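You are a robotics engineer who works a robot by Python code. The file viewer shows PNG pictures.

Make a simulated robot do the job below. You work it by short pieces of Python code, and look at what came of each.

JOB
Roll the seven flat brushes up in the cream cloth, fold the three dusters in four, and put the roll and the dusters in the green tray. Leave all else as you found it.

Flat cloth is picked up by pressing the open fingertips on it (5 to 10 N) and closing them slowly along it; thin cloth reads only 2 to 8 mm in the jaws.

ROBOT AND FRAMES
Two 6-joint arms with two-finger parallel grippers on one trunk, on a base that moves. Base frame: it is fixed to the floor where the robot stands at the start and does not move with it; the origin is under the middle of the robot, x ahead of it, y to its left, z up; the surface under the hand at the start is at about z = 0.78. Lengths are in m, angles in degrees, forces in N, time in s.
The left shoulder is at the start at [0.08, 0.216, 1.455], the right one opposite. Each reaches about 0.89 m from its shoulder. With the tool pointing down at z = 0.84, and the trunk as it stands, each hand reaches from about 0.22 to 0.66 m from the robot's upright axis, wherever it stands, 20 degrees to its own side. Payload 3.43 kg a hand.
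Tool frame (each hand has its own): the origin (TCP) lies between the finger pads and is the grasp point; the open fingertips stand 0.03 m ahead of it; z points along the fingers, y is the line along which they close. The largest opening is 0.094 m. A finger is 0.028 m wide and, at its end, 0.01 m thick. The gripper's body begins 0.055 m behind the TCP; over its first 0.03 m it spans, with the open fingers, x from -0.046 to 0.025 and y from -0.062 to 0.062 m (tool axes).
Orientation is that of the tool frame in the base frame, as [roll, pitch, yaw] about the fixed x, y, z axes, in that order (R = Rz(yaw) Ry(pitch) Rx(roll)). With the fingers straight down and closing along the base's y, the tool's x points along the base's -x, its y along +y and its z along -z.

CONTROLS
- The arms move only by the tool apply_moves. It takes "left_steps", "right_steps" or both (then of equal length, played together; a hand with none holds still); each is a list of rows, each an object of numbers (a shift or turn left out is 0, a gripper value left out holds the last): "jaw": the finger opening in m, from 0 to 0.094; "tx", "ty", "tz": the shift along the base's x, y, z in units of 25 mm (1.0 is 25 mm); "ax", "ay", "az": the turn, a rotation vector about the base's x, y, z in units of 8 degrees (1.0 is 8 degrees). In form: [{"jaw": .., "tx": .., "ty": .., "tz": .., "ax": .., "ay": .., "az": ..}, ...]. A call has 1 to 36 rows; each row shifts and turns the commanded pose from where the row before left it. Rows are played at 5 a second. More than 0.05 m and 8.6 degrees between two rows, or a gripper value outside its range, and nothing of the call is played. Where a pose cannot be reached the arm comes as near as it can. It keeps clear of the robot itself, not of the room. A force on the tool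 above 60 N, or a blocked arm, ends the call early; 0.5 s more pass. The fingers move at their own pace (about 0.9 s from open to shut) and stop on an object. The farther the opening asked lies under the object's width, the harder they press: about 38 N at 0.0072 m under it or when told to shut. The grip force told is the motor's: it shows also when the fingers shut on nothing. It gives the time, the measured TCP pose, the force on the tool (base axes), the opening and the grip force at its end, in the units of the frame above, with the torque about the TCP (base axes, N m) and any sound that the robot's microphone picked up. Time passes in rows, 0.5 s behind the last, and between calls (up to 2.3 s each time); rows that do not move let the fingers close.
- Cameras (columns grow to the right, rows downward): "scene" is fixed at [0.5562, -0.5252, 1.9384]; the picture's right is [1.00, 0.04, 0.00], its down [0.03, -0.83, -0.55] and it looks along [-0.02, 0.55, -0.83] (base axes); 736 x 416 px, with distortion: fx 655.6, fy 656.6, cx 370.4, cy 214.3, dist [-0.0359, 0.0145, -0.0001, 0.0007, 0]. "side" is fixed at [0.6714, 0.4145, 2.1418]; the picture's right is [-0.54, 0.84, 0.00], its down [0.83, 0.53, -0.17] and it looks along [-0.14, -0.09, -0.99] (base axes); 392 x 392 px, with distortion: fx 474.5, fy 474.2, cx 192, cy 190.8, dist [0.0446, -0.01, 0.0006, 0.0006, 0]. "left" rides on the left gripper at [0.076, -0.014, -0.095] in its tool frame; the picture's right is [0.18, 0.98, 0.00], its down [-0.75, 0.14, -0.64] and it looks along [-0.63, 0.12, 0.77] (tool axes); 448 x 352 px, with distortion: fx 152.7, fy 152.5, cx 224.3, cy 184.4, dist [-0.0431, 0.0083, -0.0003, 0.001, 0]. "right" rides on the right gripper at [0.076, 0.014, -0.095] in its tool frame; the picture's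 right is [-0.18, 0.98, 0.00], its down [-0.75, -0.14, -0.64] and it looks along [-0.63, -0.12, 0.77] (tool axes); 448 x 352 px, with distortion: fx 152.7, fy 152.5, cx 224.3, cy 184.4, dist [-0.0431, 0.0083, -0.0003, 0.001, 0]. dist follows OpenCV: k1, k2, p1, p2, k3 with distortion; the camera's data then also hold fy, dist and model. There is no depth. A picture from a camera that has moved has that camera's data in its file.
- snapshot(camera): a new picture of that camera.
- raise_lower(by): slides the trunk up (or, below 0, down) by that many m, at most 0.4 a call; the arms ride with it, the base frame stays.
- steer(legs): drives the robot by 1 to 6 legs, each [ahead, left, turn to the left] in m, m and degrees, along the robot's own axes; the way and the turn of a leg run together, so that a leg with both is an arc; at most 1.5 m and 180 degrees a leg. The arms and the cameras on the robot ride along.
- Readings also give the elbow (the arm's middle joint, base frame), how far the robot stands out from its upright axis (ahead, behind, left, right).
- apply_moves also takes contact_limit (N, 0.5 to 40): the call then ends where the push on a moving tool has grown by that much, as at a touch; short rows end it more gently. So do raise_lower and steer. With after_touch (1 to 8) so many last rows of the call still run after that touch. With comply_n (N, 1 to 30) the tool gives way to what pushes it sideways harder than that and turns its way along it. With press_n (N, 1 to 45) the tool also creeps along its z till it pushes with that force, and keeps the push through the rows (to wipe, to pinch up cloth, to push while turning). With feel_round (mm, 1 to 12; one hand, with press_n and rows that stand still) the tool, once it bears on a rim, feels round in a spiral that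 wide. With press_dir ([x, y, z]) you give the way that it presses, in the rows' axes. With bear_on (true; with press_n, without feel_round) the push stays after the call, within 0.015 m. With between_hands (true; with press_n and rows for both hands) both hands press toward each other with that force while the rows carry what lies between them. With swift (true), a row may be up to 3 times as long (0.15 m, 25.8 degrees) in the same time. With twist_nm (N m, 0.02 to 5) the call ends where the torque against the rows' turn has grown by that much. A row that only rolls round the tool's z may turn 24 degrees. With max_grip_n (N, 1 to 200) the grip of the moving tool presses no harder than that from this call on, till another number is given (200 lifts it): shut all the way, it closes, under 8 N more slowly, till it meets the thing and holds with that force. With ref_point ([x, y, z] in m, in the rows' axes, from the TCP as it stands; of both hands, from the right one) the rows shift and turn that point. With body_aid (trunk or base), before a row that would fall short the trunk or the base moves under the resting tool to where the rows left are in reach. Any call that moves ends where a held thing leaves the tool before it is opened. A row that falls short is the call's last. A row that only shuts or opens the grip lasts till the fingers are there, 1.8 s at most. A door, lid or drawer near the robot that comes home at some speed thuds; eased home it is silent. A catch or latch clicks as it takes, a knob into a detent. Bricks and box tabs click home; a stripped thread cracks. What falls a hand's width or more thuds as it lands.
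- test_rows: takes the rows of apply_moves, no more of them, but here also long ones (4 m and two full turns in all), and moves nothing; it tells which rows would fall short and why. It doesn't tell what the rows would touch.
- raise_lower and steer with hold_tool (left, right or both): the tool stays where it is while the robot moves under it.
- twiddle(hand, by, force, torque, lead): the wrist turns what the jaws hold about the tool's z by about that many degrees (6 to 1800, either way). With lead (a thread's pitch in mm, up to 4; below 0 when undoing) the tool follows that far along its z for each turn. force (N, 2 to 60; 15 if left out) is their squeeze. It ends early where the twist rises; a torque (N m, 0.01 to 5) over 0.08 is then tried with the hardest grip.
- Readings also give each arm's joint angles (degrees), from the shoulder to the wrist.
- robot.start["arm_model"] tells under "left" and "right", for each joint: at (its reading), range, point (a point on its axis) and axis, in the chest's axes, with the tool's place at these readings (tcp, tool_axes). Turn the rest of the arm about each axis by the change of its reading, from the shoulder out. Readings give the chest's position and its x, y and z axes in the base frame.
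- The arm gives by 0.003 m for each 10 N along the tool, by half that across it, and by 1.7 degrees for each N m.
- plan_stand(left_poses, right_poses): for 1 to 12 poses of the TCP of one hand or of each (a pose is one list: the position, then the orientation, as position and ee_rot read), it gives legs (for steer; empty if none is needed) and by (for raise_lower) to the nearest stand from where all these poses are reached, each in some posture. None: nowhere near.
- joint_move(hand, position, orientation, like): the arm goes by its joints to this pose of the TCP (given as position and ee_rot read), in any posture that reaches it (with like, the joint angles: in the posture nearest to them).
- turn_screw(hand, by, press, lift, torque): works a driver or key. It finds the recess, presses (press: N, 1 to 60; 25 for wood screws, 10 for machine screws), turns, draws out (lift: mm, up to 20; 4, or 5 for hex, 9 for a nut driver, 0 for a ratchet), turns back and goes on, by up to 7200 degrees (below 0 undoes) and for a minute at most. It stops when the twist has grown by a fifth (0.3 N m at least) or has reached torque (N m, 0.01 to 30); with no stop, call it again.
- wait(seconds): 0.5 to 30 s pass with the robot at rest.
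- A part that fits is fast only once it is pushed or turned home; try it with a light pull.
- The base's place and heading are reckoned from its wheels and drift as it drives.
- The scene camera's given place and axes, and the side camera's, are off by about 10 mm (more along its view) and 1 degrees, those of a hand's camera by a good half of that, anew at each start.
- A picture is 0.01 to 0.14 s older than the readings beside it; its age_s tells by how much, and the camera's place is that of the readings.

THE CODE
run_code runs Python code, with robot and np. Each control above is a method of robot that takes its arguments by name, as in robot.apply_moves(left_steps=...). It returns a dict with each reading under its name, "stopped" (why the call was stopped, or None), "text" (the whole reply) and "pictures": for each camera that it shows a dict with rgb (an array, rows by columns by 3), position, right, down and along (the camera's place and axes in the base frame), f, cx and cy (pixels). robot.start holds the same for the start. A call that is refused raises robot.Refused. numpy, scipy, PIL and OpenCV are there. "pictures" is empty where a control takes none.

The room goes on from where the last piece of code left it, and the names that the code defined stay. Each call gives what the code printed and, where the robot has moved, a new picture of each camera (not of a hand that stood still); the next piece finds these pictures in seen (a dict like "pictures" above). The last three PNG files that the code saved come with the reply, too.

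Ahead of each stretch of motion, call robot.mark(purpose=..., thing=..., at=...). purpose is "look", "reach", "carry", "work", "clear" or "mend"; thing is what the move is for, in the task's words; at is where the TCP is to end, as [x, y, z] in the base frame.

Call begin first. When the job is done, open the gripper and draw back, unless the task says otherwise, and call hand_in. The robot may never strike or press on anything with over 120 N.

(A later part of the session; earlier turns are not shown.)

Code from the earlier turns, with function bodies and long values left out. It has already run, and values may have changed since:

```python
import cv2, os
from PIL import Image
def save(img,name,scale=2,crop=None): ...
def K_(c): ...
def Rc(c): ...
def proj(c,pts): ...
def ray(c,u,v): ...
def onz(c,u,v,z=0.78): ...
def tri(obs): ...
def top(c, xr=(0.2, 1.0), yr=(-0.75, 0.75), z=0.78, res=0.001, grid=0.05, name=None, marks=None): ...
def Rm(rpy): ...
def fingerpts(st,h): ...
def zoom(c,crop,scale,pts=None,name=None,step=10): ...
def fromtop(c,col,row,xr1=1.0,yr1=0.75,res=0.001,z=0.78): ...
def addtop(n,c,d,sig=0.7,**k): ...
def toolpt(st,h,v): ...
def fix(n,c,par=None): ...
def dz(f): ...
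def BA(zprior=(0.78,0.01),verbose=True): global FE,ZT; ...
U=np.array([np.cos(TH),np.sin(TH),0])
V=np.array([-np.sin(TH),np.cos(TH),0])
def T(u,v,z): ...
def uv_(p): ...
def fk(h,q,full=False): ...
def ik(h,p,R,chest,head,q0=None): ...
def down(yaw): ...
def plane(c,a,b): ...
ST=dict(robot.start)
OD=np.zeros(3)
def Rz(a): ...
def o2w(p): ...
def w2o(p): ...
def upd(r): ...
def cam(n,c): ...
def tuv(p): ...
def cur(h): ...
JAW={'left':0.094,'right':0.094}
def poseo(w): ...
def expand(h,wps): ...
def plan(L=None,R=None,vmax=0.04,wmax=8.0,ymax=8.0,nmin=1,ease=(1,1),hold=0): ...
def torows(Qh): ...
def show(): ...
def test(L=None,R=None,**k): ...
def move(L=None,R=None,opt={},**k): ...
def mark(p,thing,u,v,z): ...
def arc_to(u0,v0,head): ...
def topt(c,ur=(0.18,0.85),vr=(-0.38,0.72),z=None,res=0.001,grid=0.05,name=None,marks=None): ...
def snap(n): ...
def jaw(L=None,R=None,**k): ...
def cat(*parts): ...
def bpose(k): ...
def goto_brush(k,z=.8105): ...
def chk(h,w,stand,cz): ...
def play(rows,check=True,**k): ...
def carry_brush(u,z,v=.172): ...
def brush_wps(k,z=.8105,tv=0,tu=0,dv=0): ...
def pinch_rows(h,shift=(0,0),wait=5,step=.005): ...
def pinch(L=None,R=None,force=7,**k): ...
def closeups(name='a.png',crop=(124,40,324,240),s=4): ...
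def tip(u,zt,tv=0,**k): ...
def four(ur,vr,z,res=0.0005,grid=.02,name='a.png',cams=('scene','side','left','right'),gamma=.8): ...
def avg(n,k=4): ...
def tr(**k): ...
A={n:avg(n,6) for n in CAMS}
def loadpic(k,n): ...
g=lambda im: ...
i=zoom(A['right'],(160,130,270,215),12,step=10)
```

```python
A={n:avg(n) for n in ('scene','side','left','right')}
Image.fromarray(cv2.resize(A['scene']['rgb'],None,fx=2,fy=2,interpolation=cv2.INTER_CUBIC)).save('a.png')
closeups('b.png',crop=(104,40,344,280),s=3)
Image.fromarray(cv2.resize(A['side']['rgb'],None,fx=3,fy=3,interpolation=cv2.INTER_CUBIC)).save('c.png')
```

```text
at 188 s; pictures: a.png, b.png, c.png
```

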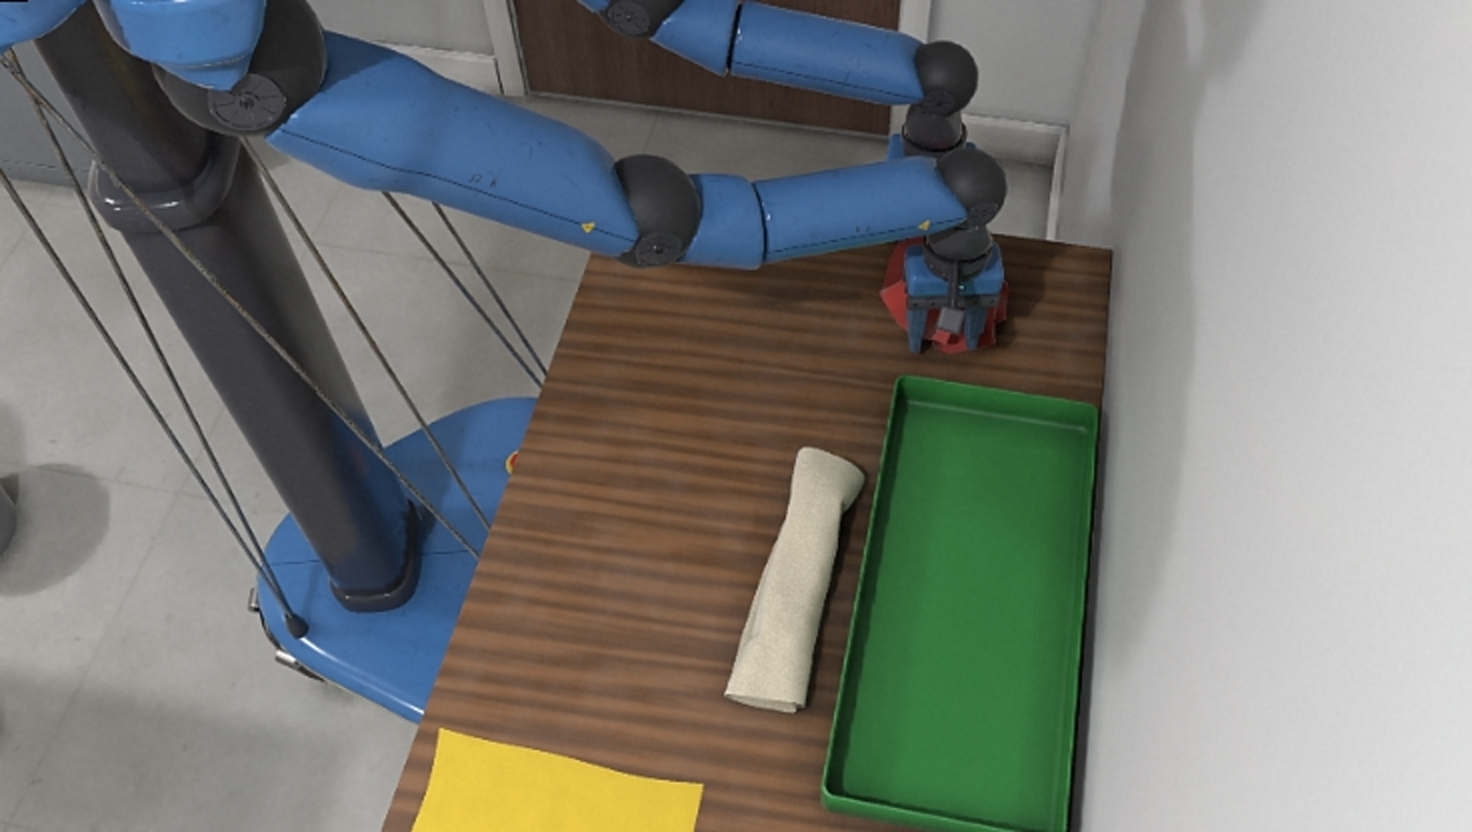

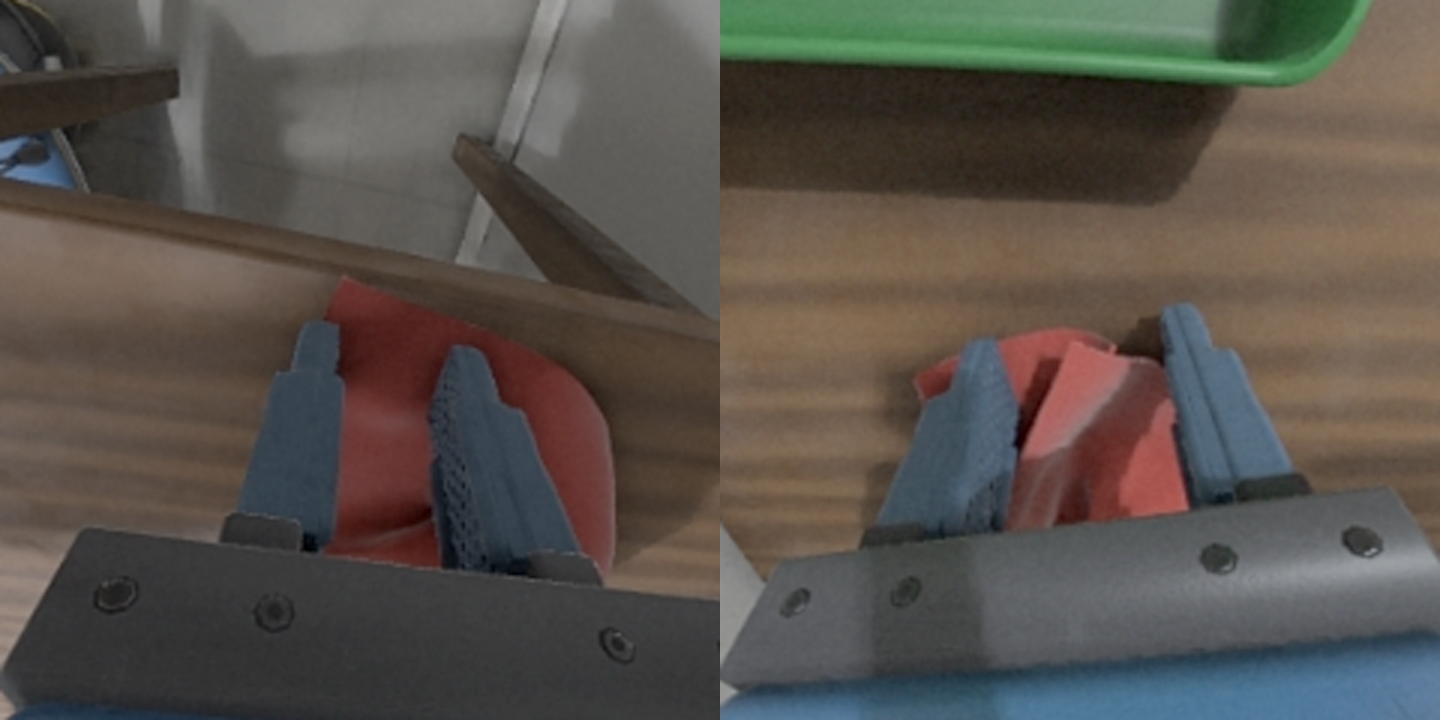

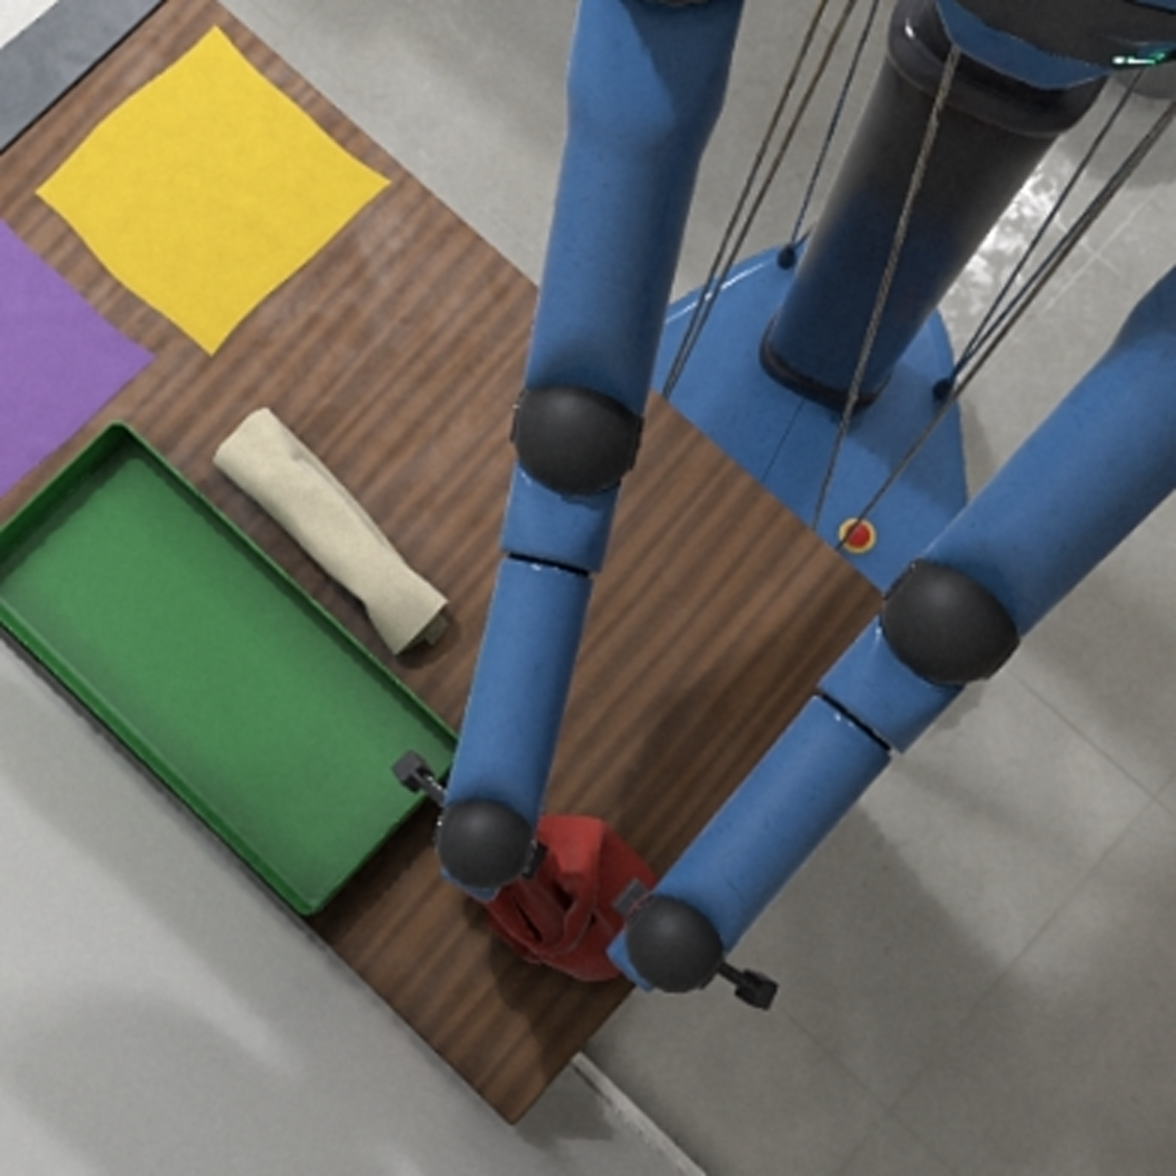

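```python
mark('reach','red duster',0.596,0.645,0.812)
pinch((0,0),None,force=8)
show()
closeups('b.png',crop=(104,40,344,280),s=3)
```

```text
left uvz [0.5972 0.6444 0.8116] ori [90.8  0.1 -0.3] gap 0.003 grip 4.0 F [-1.6, -0.9, 8.0] q [-13, 41, 0, 39, 0, -80, -92]
right uvz [0.6395 0.4882 0.8239] ori [284.3  -0.1  -0. ] gap 0.0502 grip 0.0 F [0.7, -0.4, 1.4] q [-14, 41, 0, 42, 0, -83, -74]
chest z 1.3541 t 196.7 stopped None
at 197 s; pictures: scene, left, side, b.png
```

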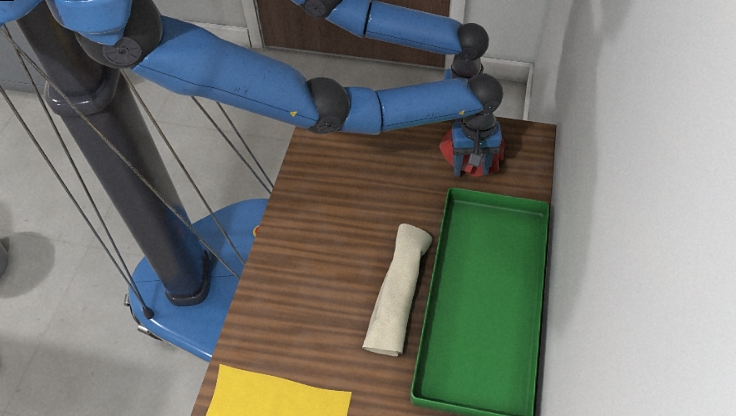

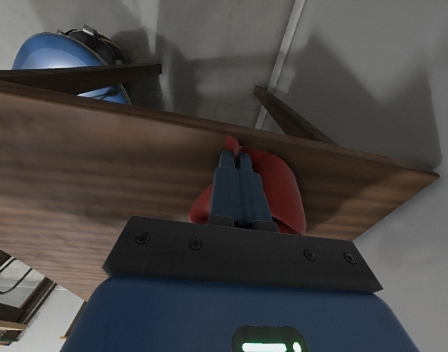

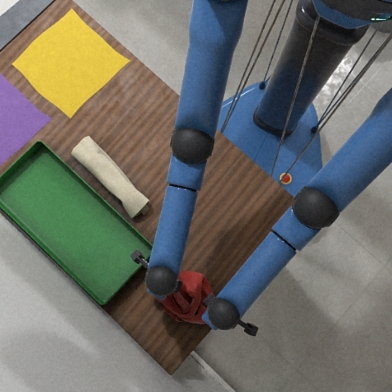

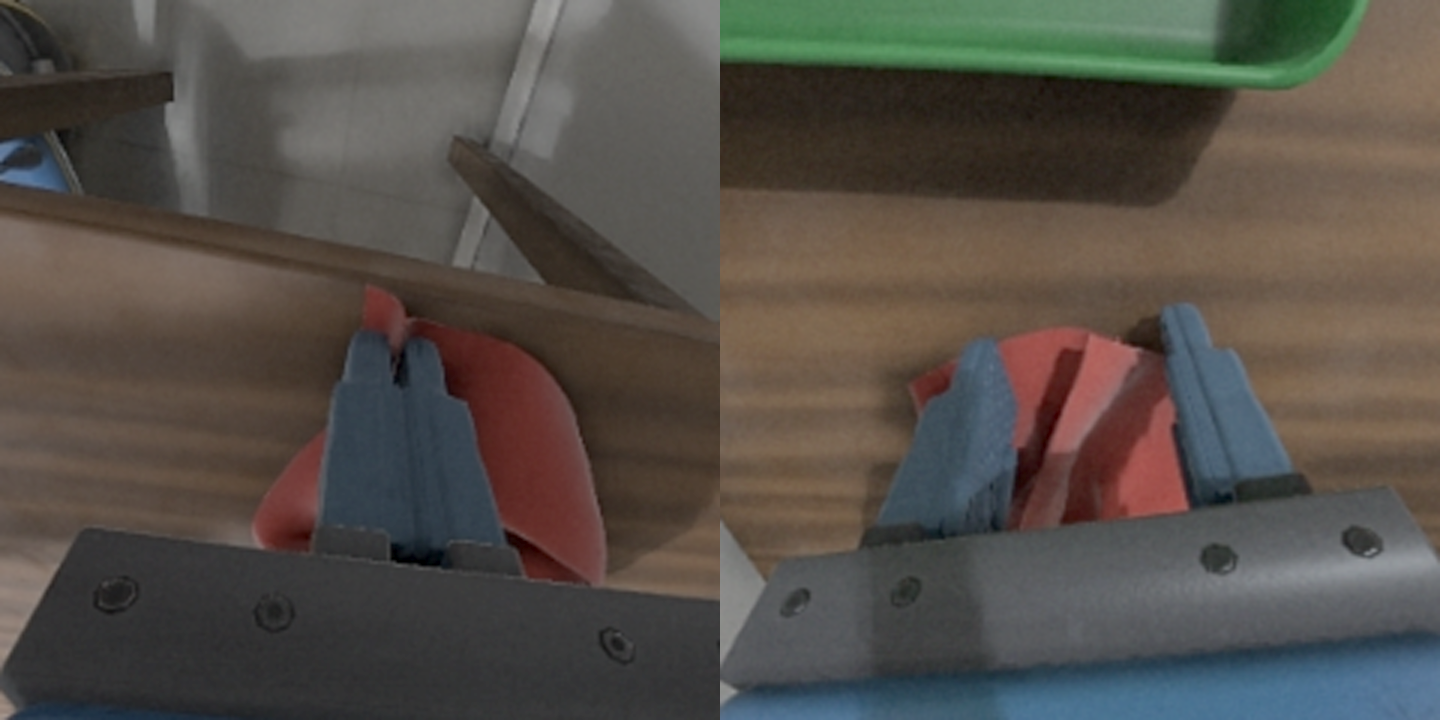

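```python
A={n:avg(n) for n in ('scene','side','left','right')}
a=zoom(A['scene'],(430,130,520,190),10,step=5)
b=zoom(A['right'],(154,120,294,230),6,step=10)
Image.fromarray(g(a) if callable(g) else a).save('a.png'); Image.fromarray(g(b) if callable(g) else b).save('b.png')
r=robot.snapshot(camera='left'); print([k for k in r.keys()])
```

```text
['stopped', 'text', 'taken', 'pictures']
at 197 s; pictures: a.png, b.png
```

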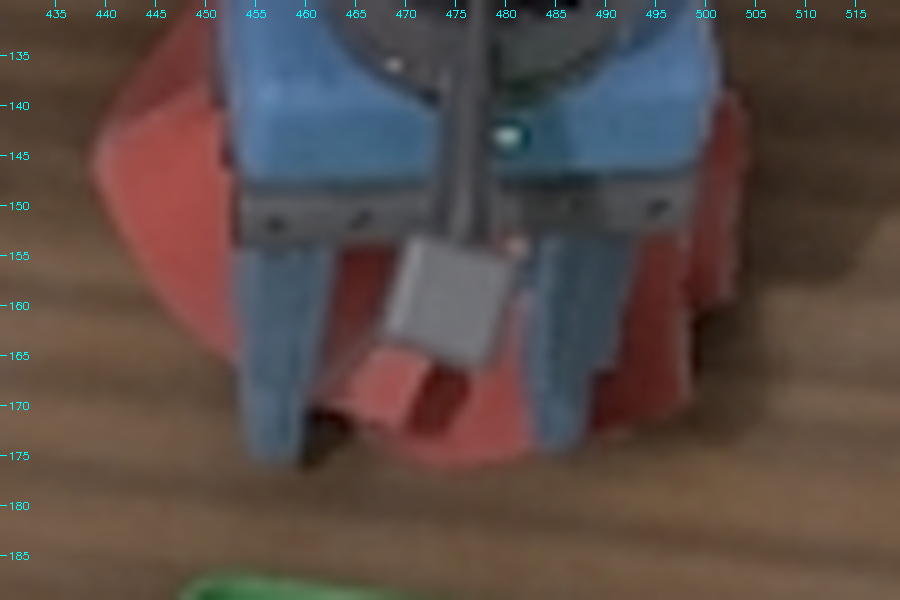

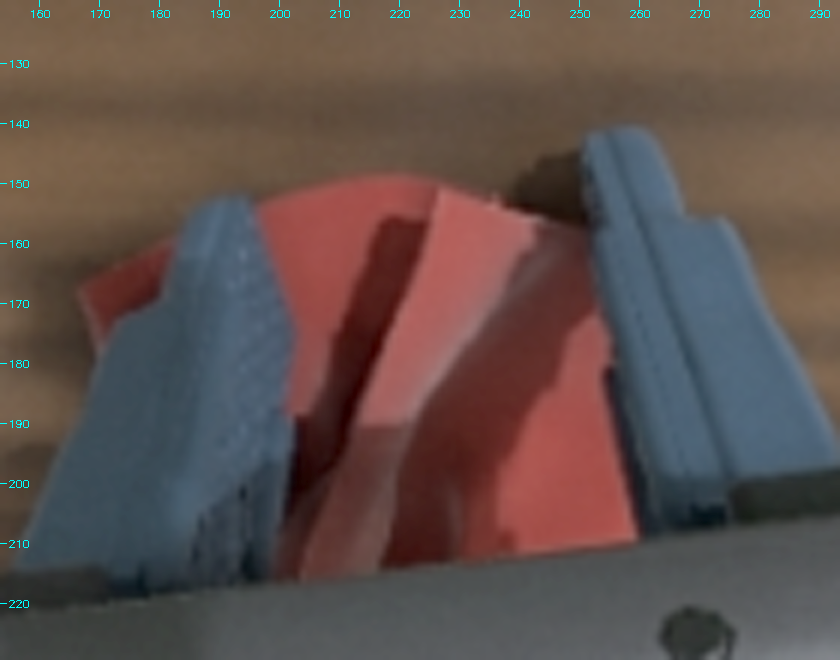

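```python
print(tr(scene=(469.7,172.3),right=(226.5,150.5)))
print(tr(scene=(464.0,169.8),right=(244,156.5)))
print(tr(scene=(460.5,169.3),right=(252,158)))
print(tr(scene=(498.3,169.6),right=(166.5,167.5)))
print('finger', tr(scene=(457,175.5),right=(256,141)), tr(scene=(485,174.5),right=(191,152.5)))
print(cur('right'))
```

```text
(array([0.6392, 0.4724, 0.8046]), [array([0., 0.]), array([0., 0.])])
(array([0.6255, 0.4736, 0.8098]), [array([-0.3, -0.4]), array([-0.8, -0.9])])
(array([0.6179, 0.4761, 0.8067]), [array([-0.2, -0.4]), array([-0.7, -1.1])])
(array([0.6998, 0.5044, 0.7884]), [array([-0.1,  0.3]), array([-0.2,  0.5])])
finger (array([0.6131, 0.4678, 0.7925]), [array([-0., -0.]), array([-0.1, -0.1])]) (array([0.6725, 0.4844, 0.7898]), [array([-0.1,  0.1]), array([-0.3,  0.2])])
[  0.63945839   0.48816779   0.8239     284.3         -0.09690157  -0.0246999    0.05      ]
at 197 s; pictures: none, as the robot has not moved
```

```python
mark('reach','red duster',0.6375,0.488,0.830)
rows,Q=plan(R=[dict(u=0.637,v=0.4875,z=0.830,jaw=0.046)])
rows['right']+=[{'jaw':j} for j in (0.038,0.030,0.022,0.014,0.0,0.0,0.0)]
play(rows,max_grip_n=200)
show()
closeups('b.png',crop=(104,40,344,280),s=3)
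```

```text
left uvz [0.5972 0.6444 0.8116] ori [90.8  0.1 -0.3] gap 0.003 grip 4.0 F [-0.9, -0.1, 7.6] q [-13, 41, 0, 39, 0, -80, -92]
right uvz [0.637  0.4882 0.83  ] ori [284.3  -0.   -0.2] gap 0.0023 grip 38.3 F [0.6, 0.2, 0.4] q [-14, 40, 0, 46, 0, -85, -74]
chest z 1.3541 t 200.2 stopped None
at 200 s; pictures: scene, right, side, b.png
```

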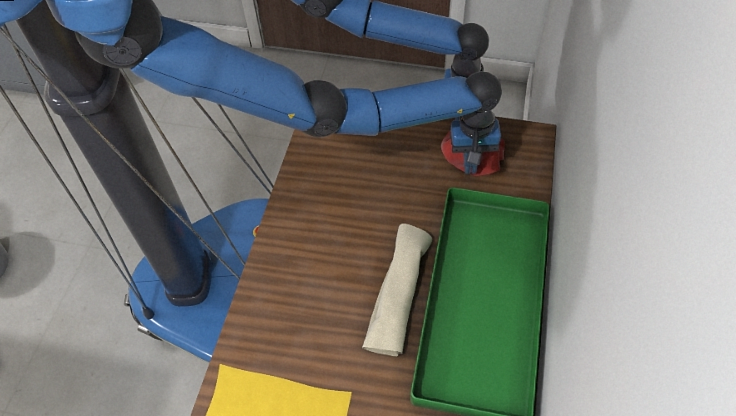

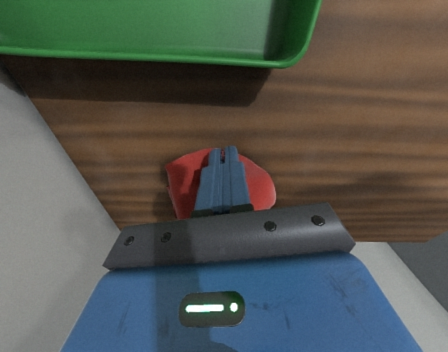

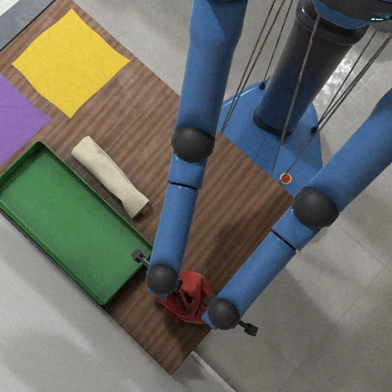

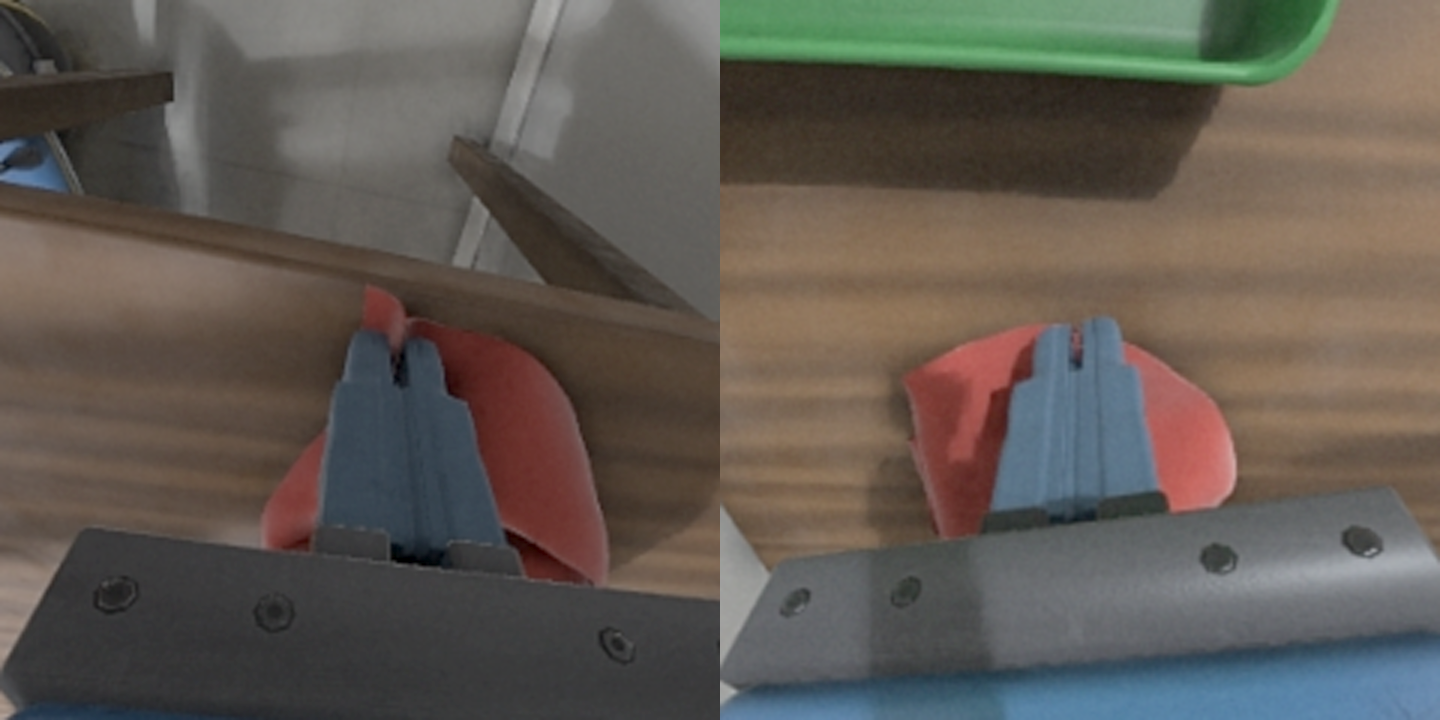

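```python
print(ST['text']); print(JAW)
```

```text
clock: 200.2
left_position: [0.6994, 0.5275, 0.8116]
left_ee_rot: [179.7, -0.1, 80.5]
left_contact_force: [-0.9, -0.1, 7.6]
left_mean force: [-0.72, -0.26, 7.31]
left_moment: [0.1, -0.13, -0.01]
left_finger_gap: 0.003
left_gripper_force: 4.0
left_joint angles: [-12.9, 41.4, 0.0, 38.9, -0.1, -80.0, -92.2]
left_elbow: [0.394, 0.566, 1.107]
right_position: [0.7106, 0.3667, 0.83]
right_ee_rot: [-179.8, -0.1, -86.0]
right_contact_force: [0.6, 0.2, 0.4]
right_mean force: [0.37, -0.58, 0.54]
right_moment: [-0.09, 0.13, 0.08]
right_finger_gap: 0.0023
right_gripper_force: 38.3
right_joint angles: [-14.4, 39.6, 0.0, 45.6, -0.1, -84.9, -73.9]
right_elbow: [0.416, 0.26, 1.099]
right joints allow a turn about the tool's z of: [240.0, -90.0]
trunk travel left (down, up): [-0.686, 0.154]
robot x, y, heading: [0.0681, 0.3777, 5.6]
stands out: [0.69, 0.38, 0.34, 0.37]
chest position: [0.0705, 0.3772, 1.3541]
chest axes: [[0.9951, 0.0989, 0.0005], [-0.0989, 0.9951, 0.0], [-0.0005, -0.0001, 1.0]]
{'left': 0.0, 'right': 0.0}
at 200 s; pictures: none, as the robot has not moved
```

```python
mark('work','red duster',0.60,0.645,0.93)
r=upd(robot.raise_lower(by=0.125)); show()
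closeups('b.png',crop=(104,40,344,280),s=3)
A={n:avg(n) for n in ('scene','side','left','right')}
zoom(A['scene'],(400,40,560,200),6,name='a.png');
```

```text
left uvz [0.5955 0.6448 0.9313] ori [90.8  0.   0. ] gap 0.003 grip 3.8 F [0.3, -0.1, -0.5] q [-13, 41, 0, 38, 0, -79, -92]
right uvz [0.638  0.4887 0.9533] ori [284.3   0.   -0.2] gap 0.0023 grip 37.7 F [2.5, 0.1, 1.4] q [-14, 40, 0, 45, 0, -85, -74]
chest z 1.4794 t 202.3 stopped None
at 203 s; pictures: scene, right, left, side, b.png, a.png
```

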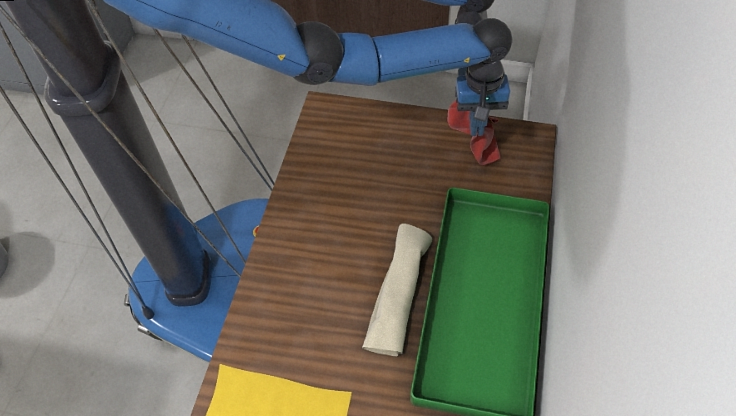

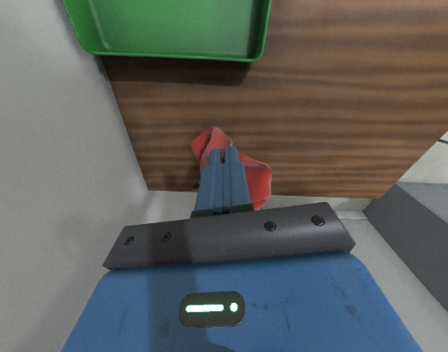

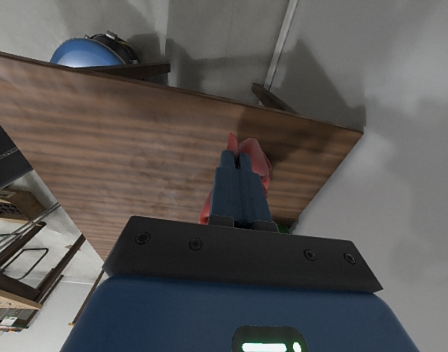

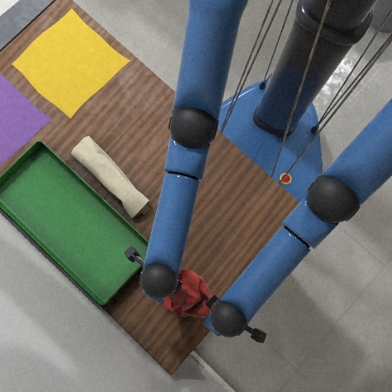

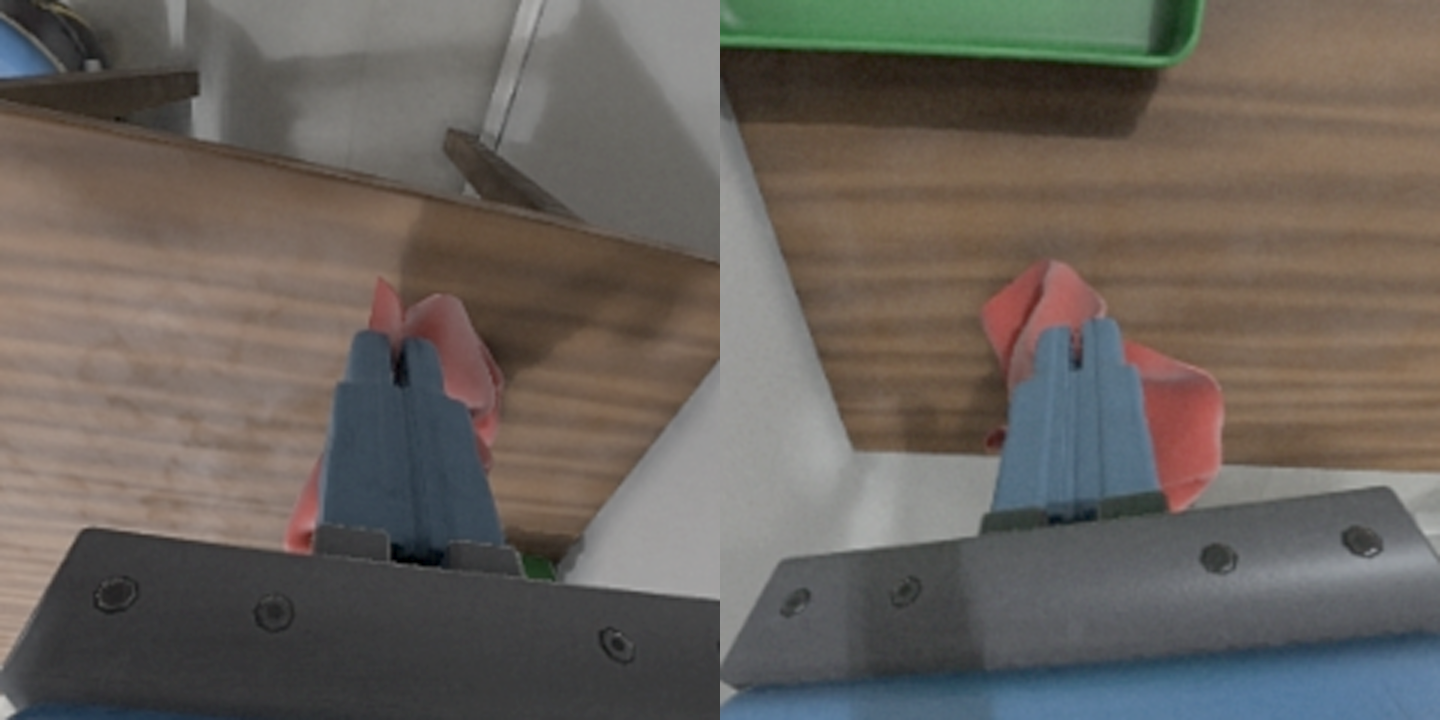

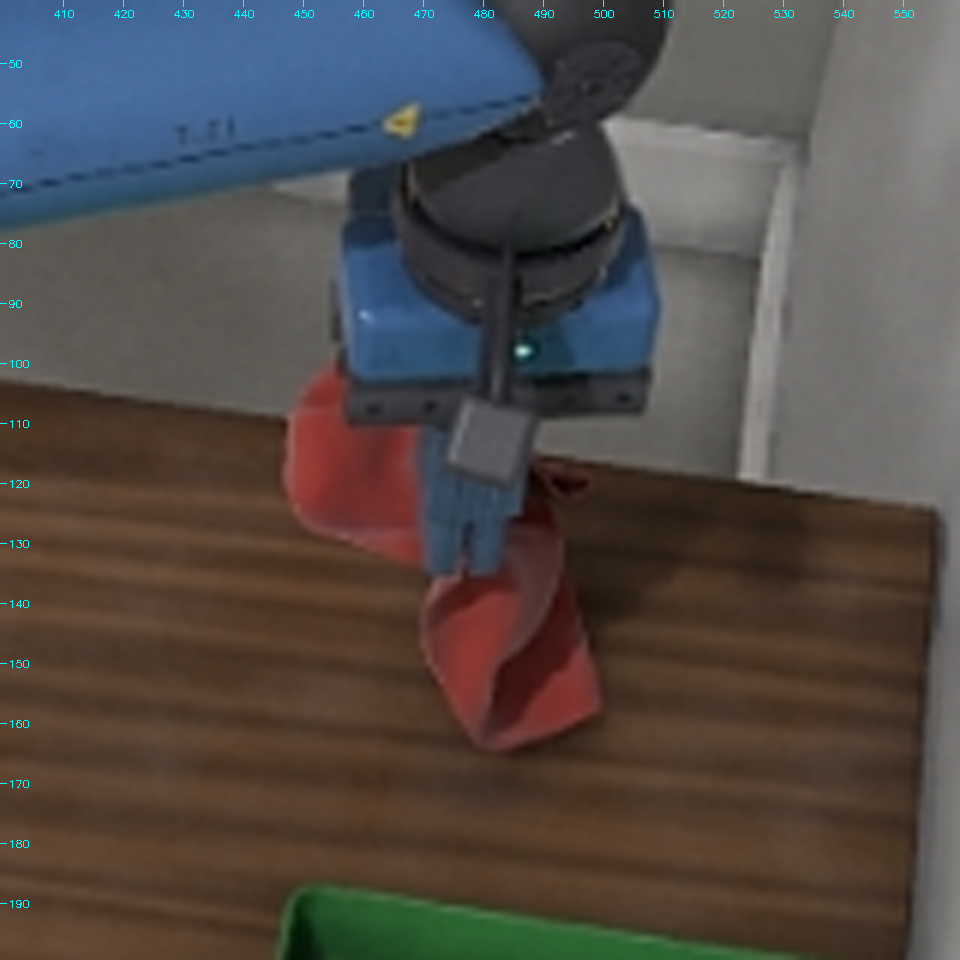

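```python
mark('work','red duster',0.53,0.59,1.09)
L=[dict(u=0.575,v=0.632,z=1.02,yaw=90,tv=-6),dict(u=0.53,v=0.59,z=1.095,yaw=90,tv=-12)]
R=[dict(u=0.595,v=0.455,z=1.03,yaw=277,tv=-6),dict(u=0.53,v=0.39,z=1.095,yaw=270,tv=-12)]
test(L,R,vmax=0.03)
move(L,R,vmax=0.03,opt=dict(max_grip_n=200)); show()
closeups('b.png',crop=(104,40,344,280),s=3)
A={n:avg(n) for n in ('scene','side','left','right')}
zoom(A['scene'],(340,20,540,220),5,name='a.png');zoom(A['side'],(120,180,280,360),5,name='c.png');
```

```text
9 rows: right hand would fall short: row 9 (row 9: joint 5 at its end (1 is at the shoulder); short by 0.011 m and 1.0 degrees; no clear posture reaches the last pose from here; it does with the base -0.071 m ahead and 0.071 to the left; it does with the tool turned by [-3.0, -15.0, 0.0] degrees about the base axes; with body_aid the robot looks for a place from which the rows are in reach)
Traceback (most recent call last):
  File "code74", line 5, in <module>
    move(L,R,vmax=0.03,opt=dict(max_grip_n=200)); show()
    ~~~~^^^^^^^^^^^^^^^^^^^^^^^^^^^^^^^^^^^^^^^^
  File "code8", line 89, in move
    rows,Q=plan(L,R,**k); return play(rows,**opt)
                                 ~~~~^^^^^^^^^^^^
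  File "code16", line 6, in play
    if 'every row is in reach' not in t: raise RuntimeError(t)
                                         ^^^^^^^^^^^^^^^^^^^^^
RuntimeError: right hand would fall short: row 9 (row 9: joint 5 at its end (1 is at the shoulder); short by 0.011 m and 1.0 degrees; no clear posture reaches the last pose from here; it does with the base -0.071 m ahead and 0.071 to the left; it does with the tool turned by [-3.0, -15.0, 0.0] degrees about the base axes; with body_aid the robot looks for a place from which the rows are in reach)
at 203 s; pictures: scene, side
```

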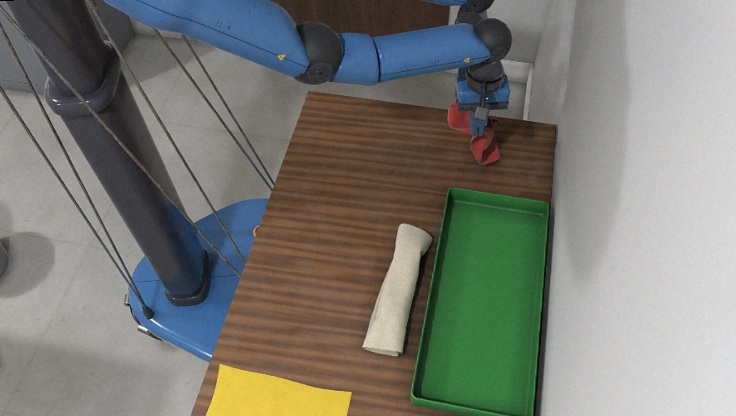

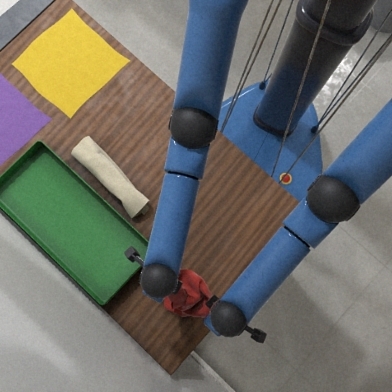

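```python
mark('work','red duster',0.545,0.59,1.095)
L=[dict(u=0.575,v=0.632,z=1.02,yaw=90,tv=-9),dict(u=0.545,v=0.59,z=1.095,yaw=90,tv=-19)]
R=[dict(u=0.595,v=0.455,z=1.03,yaw=277,tv=-9),dict(u=0.545,v=0.39,z=1.095,yaw=270,tv=-19)]
move(L,R,vmax=0.03,opt=dict(max_grip_n=200)); show()
closeups('b.png',crop=(104,40,344,280),s=3)
A={n:avg(n) for n in ('scene','side','left','right')}
zoom(A['scene'],(340,20,540,220),5,name='a.png');zoom(A['side'],(120,180,280,360),5,name='c.png');
```

```text
left uvz [0.5446 0.59   1.096 ] ori [ 90.2  -0.  -18.9] gap 0.003 grip 4.1 F [0.4, -0.6, -0.7] q [-19, 21, 0, 100, -1, -103, -87]
right uvz [0.5444 0.3894 1.0965] ori [269.7   0.3 -18.6] gap 0.0023 grip 37.6 F [-0.3, 1.9, 1.3] q [-13, 12, 0, 115, -9, -110, -65]
chest z 1.4794 t 205.5 stopped None
at 206 s; pictures: scene, right, left, side, b.png, a.png, c.png
```

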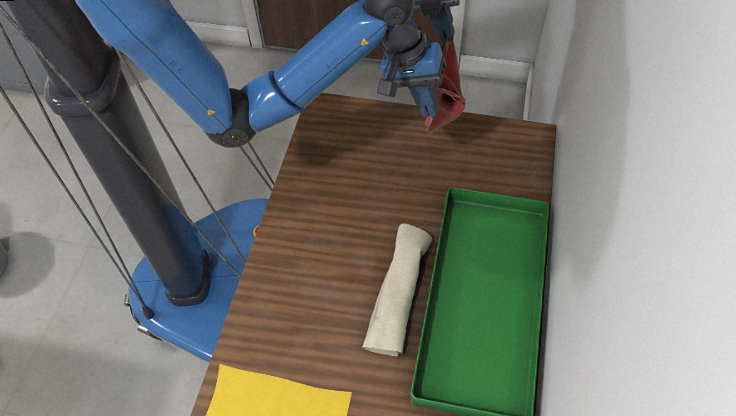

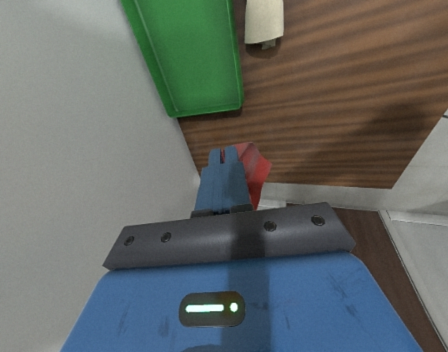

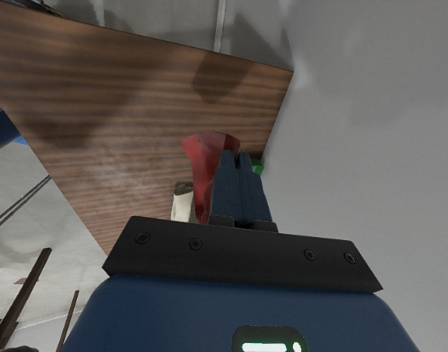

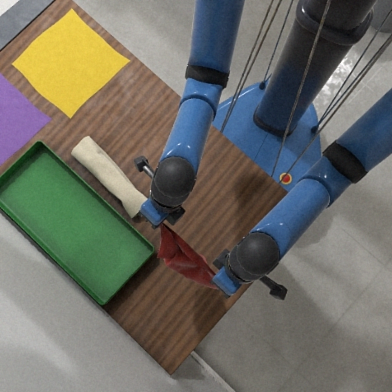

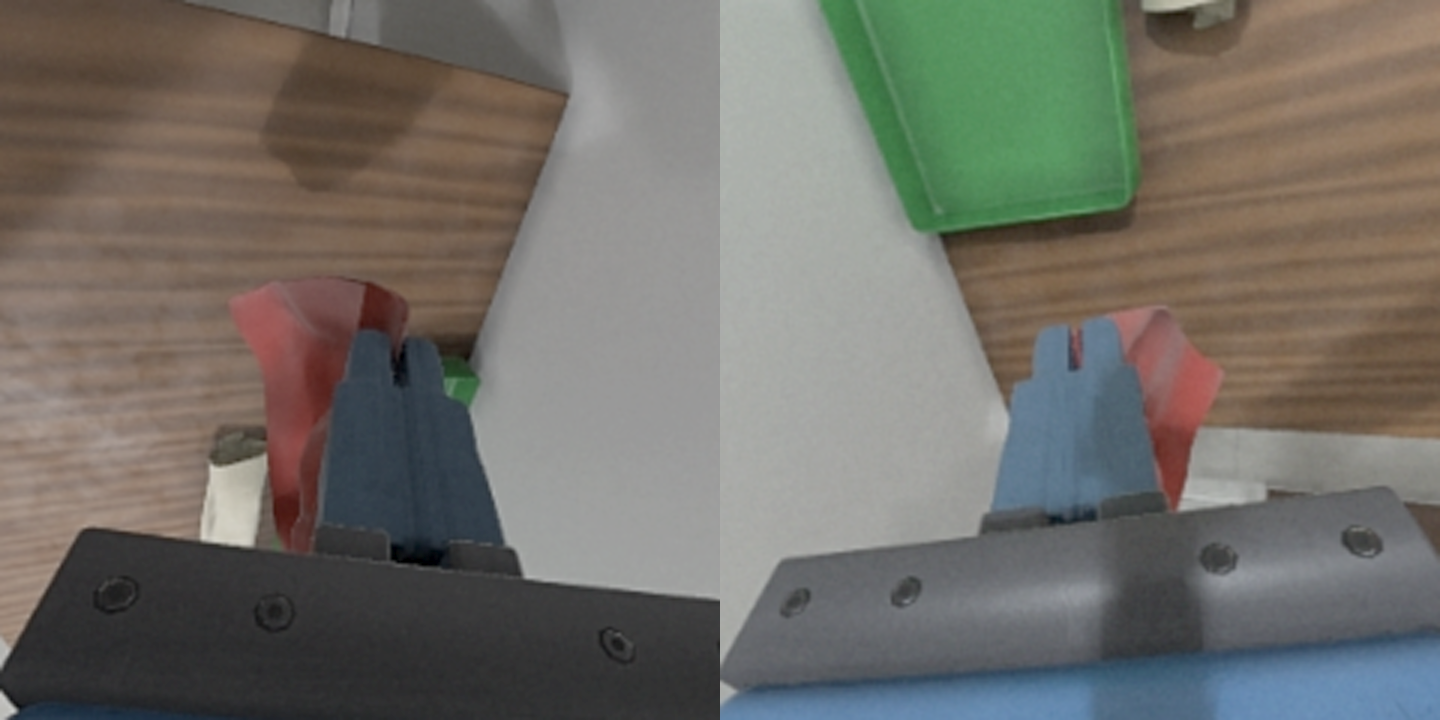

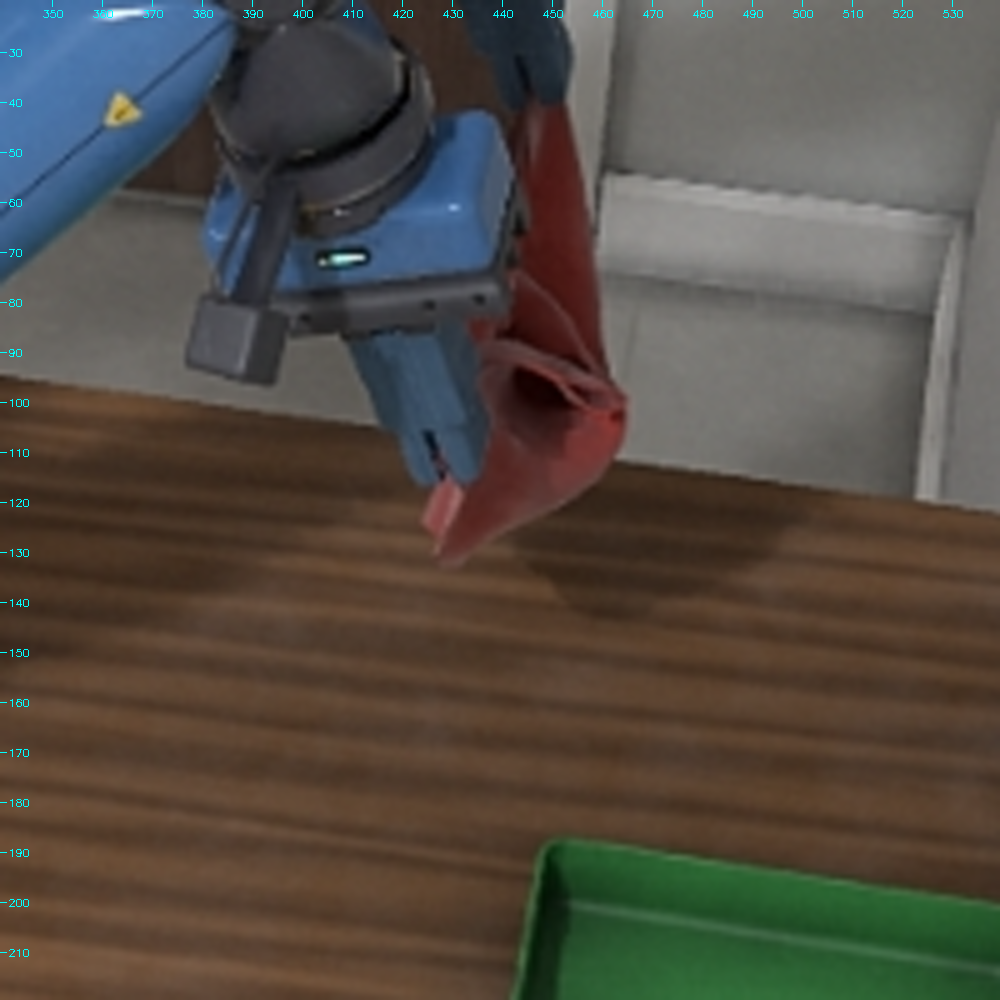

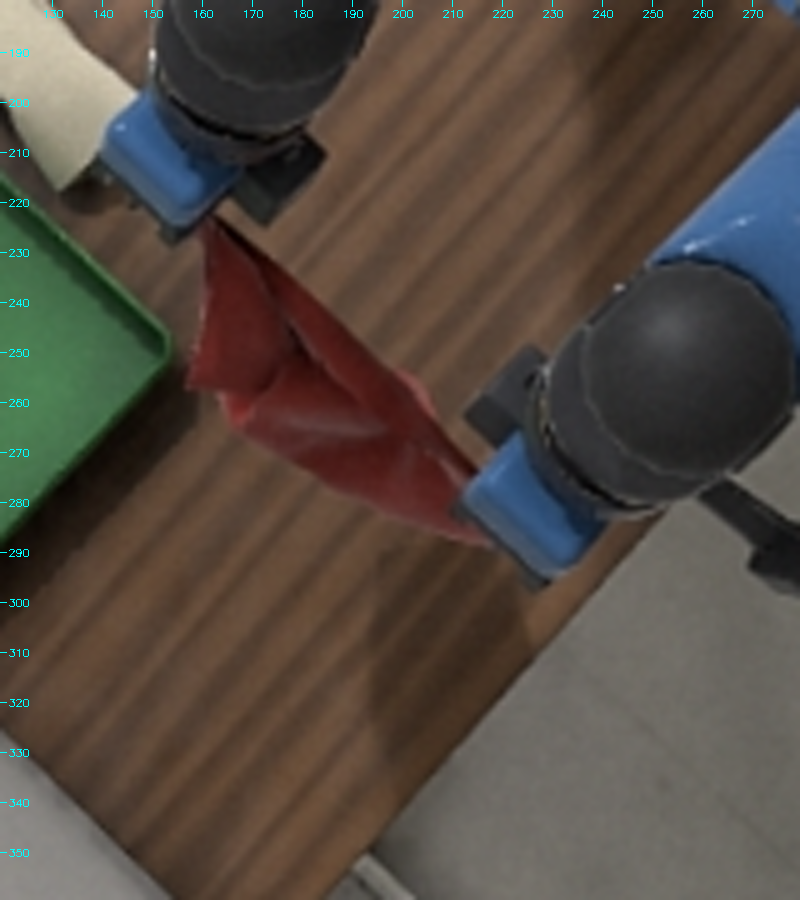

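```python
A={n:avg(n,8) for n in ('scene','side','left','right')}
def gg(im,gm=0.6): return (255*(im/255.)**gm).astype(np.uint8)
Image.fromarray(gg(zoom(A['scene'],(405,25,485,140),10,step=5))).save('a.png')
Image.fromarray(gg(zoom(A['side'],(145,210,235,300),11,step=5),.5)).save('c.png')
Image.fromarray(np.hstack([gg(zoom(A['left'],(170,120,270,230),8,step=10)),gg(zoom(A['right'],(195,120,295,230),8,step=10))])).save('b.png')
```

```text
at 206 s; pictures: a.png, c.png, b.png
```

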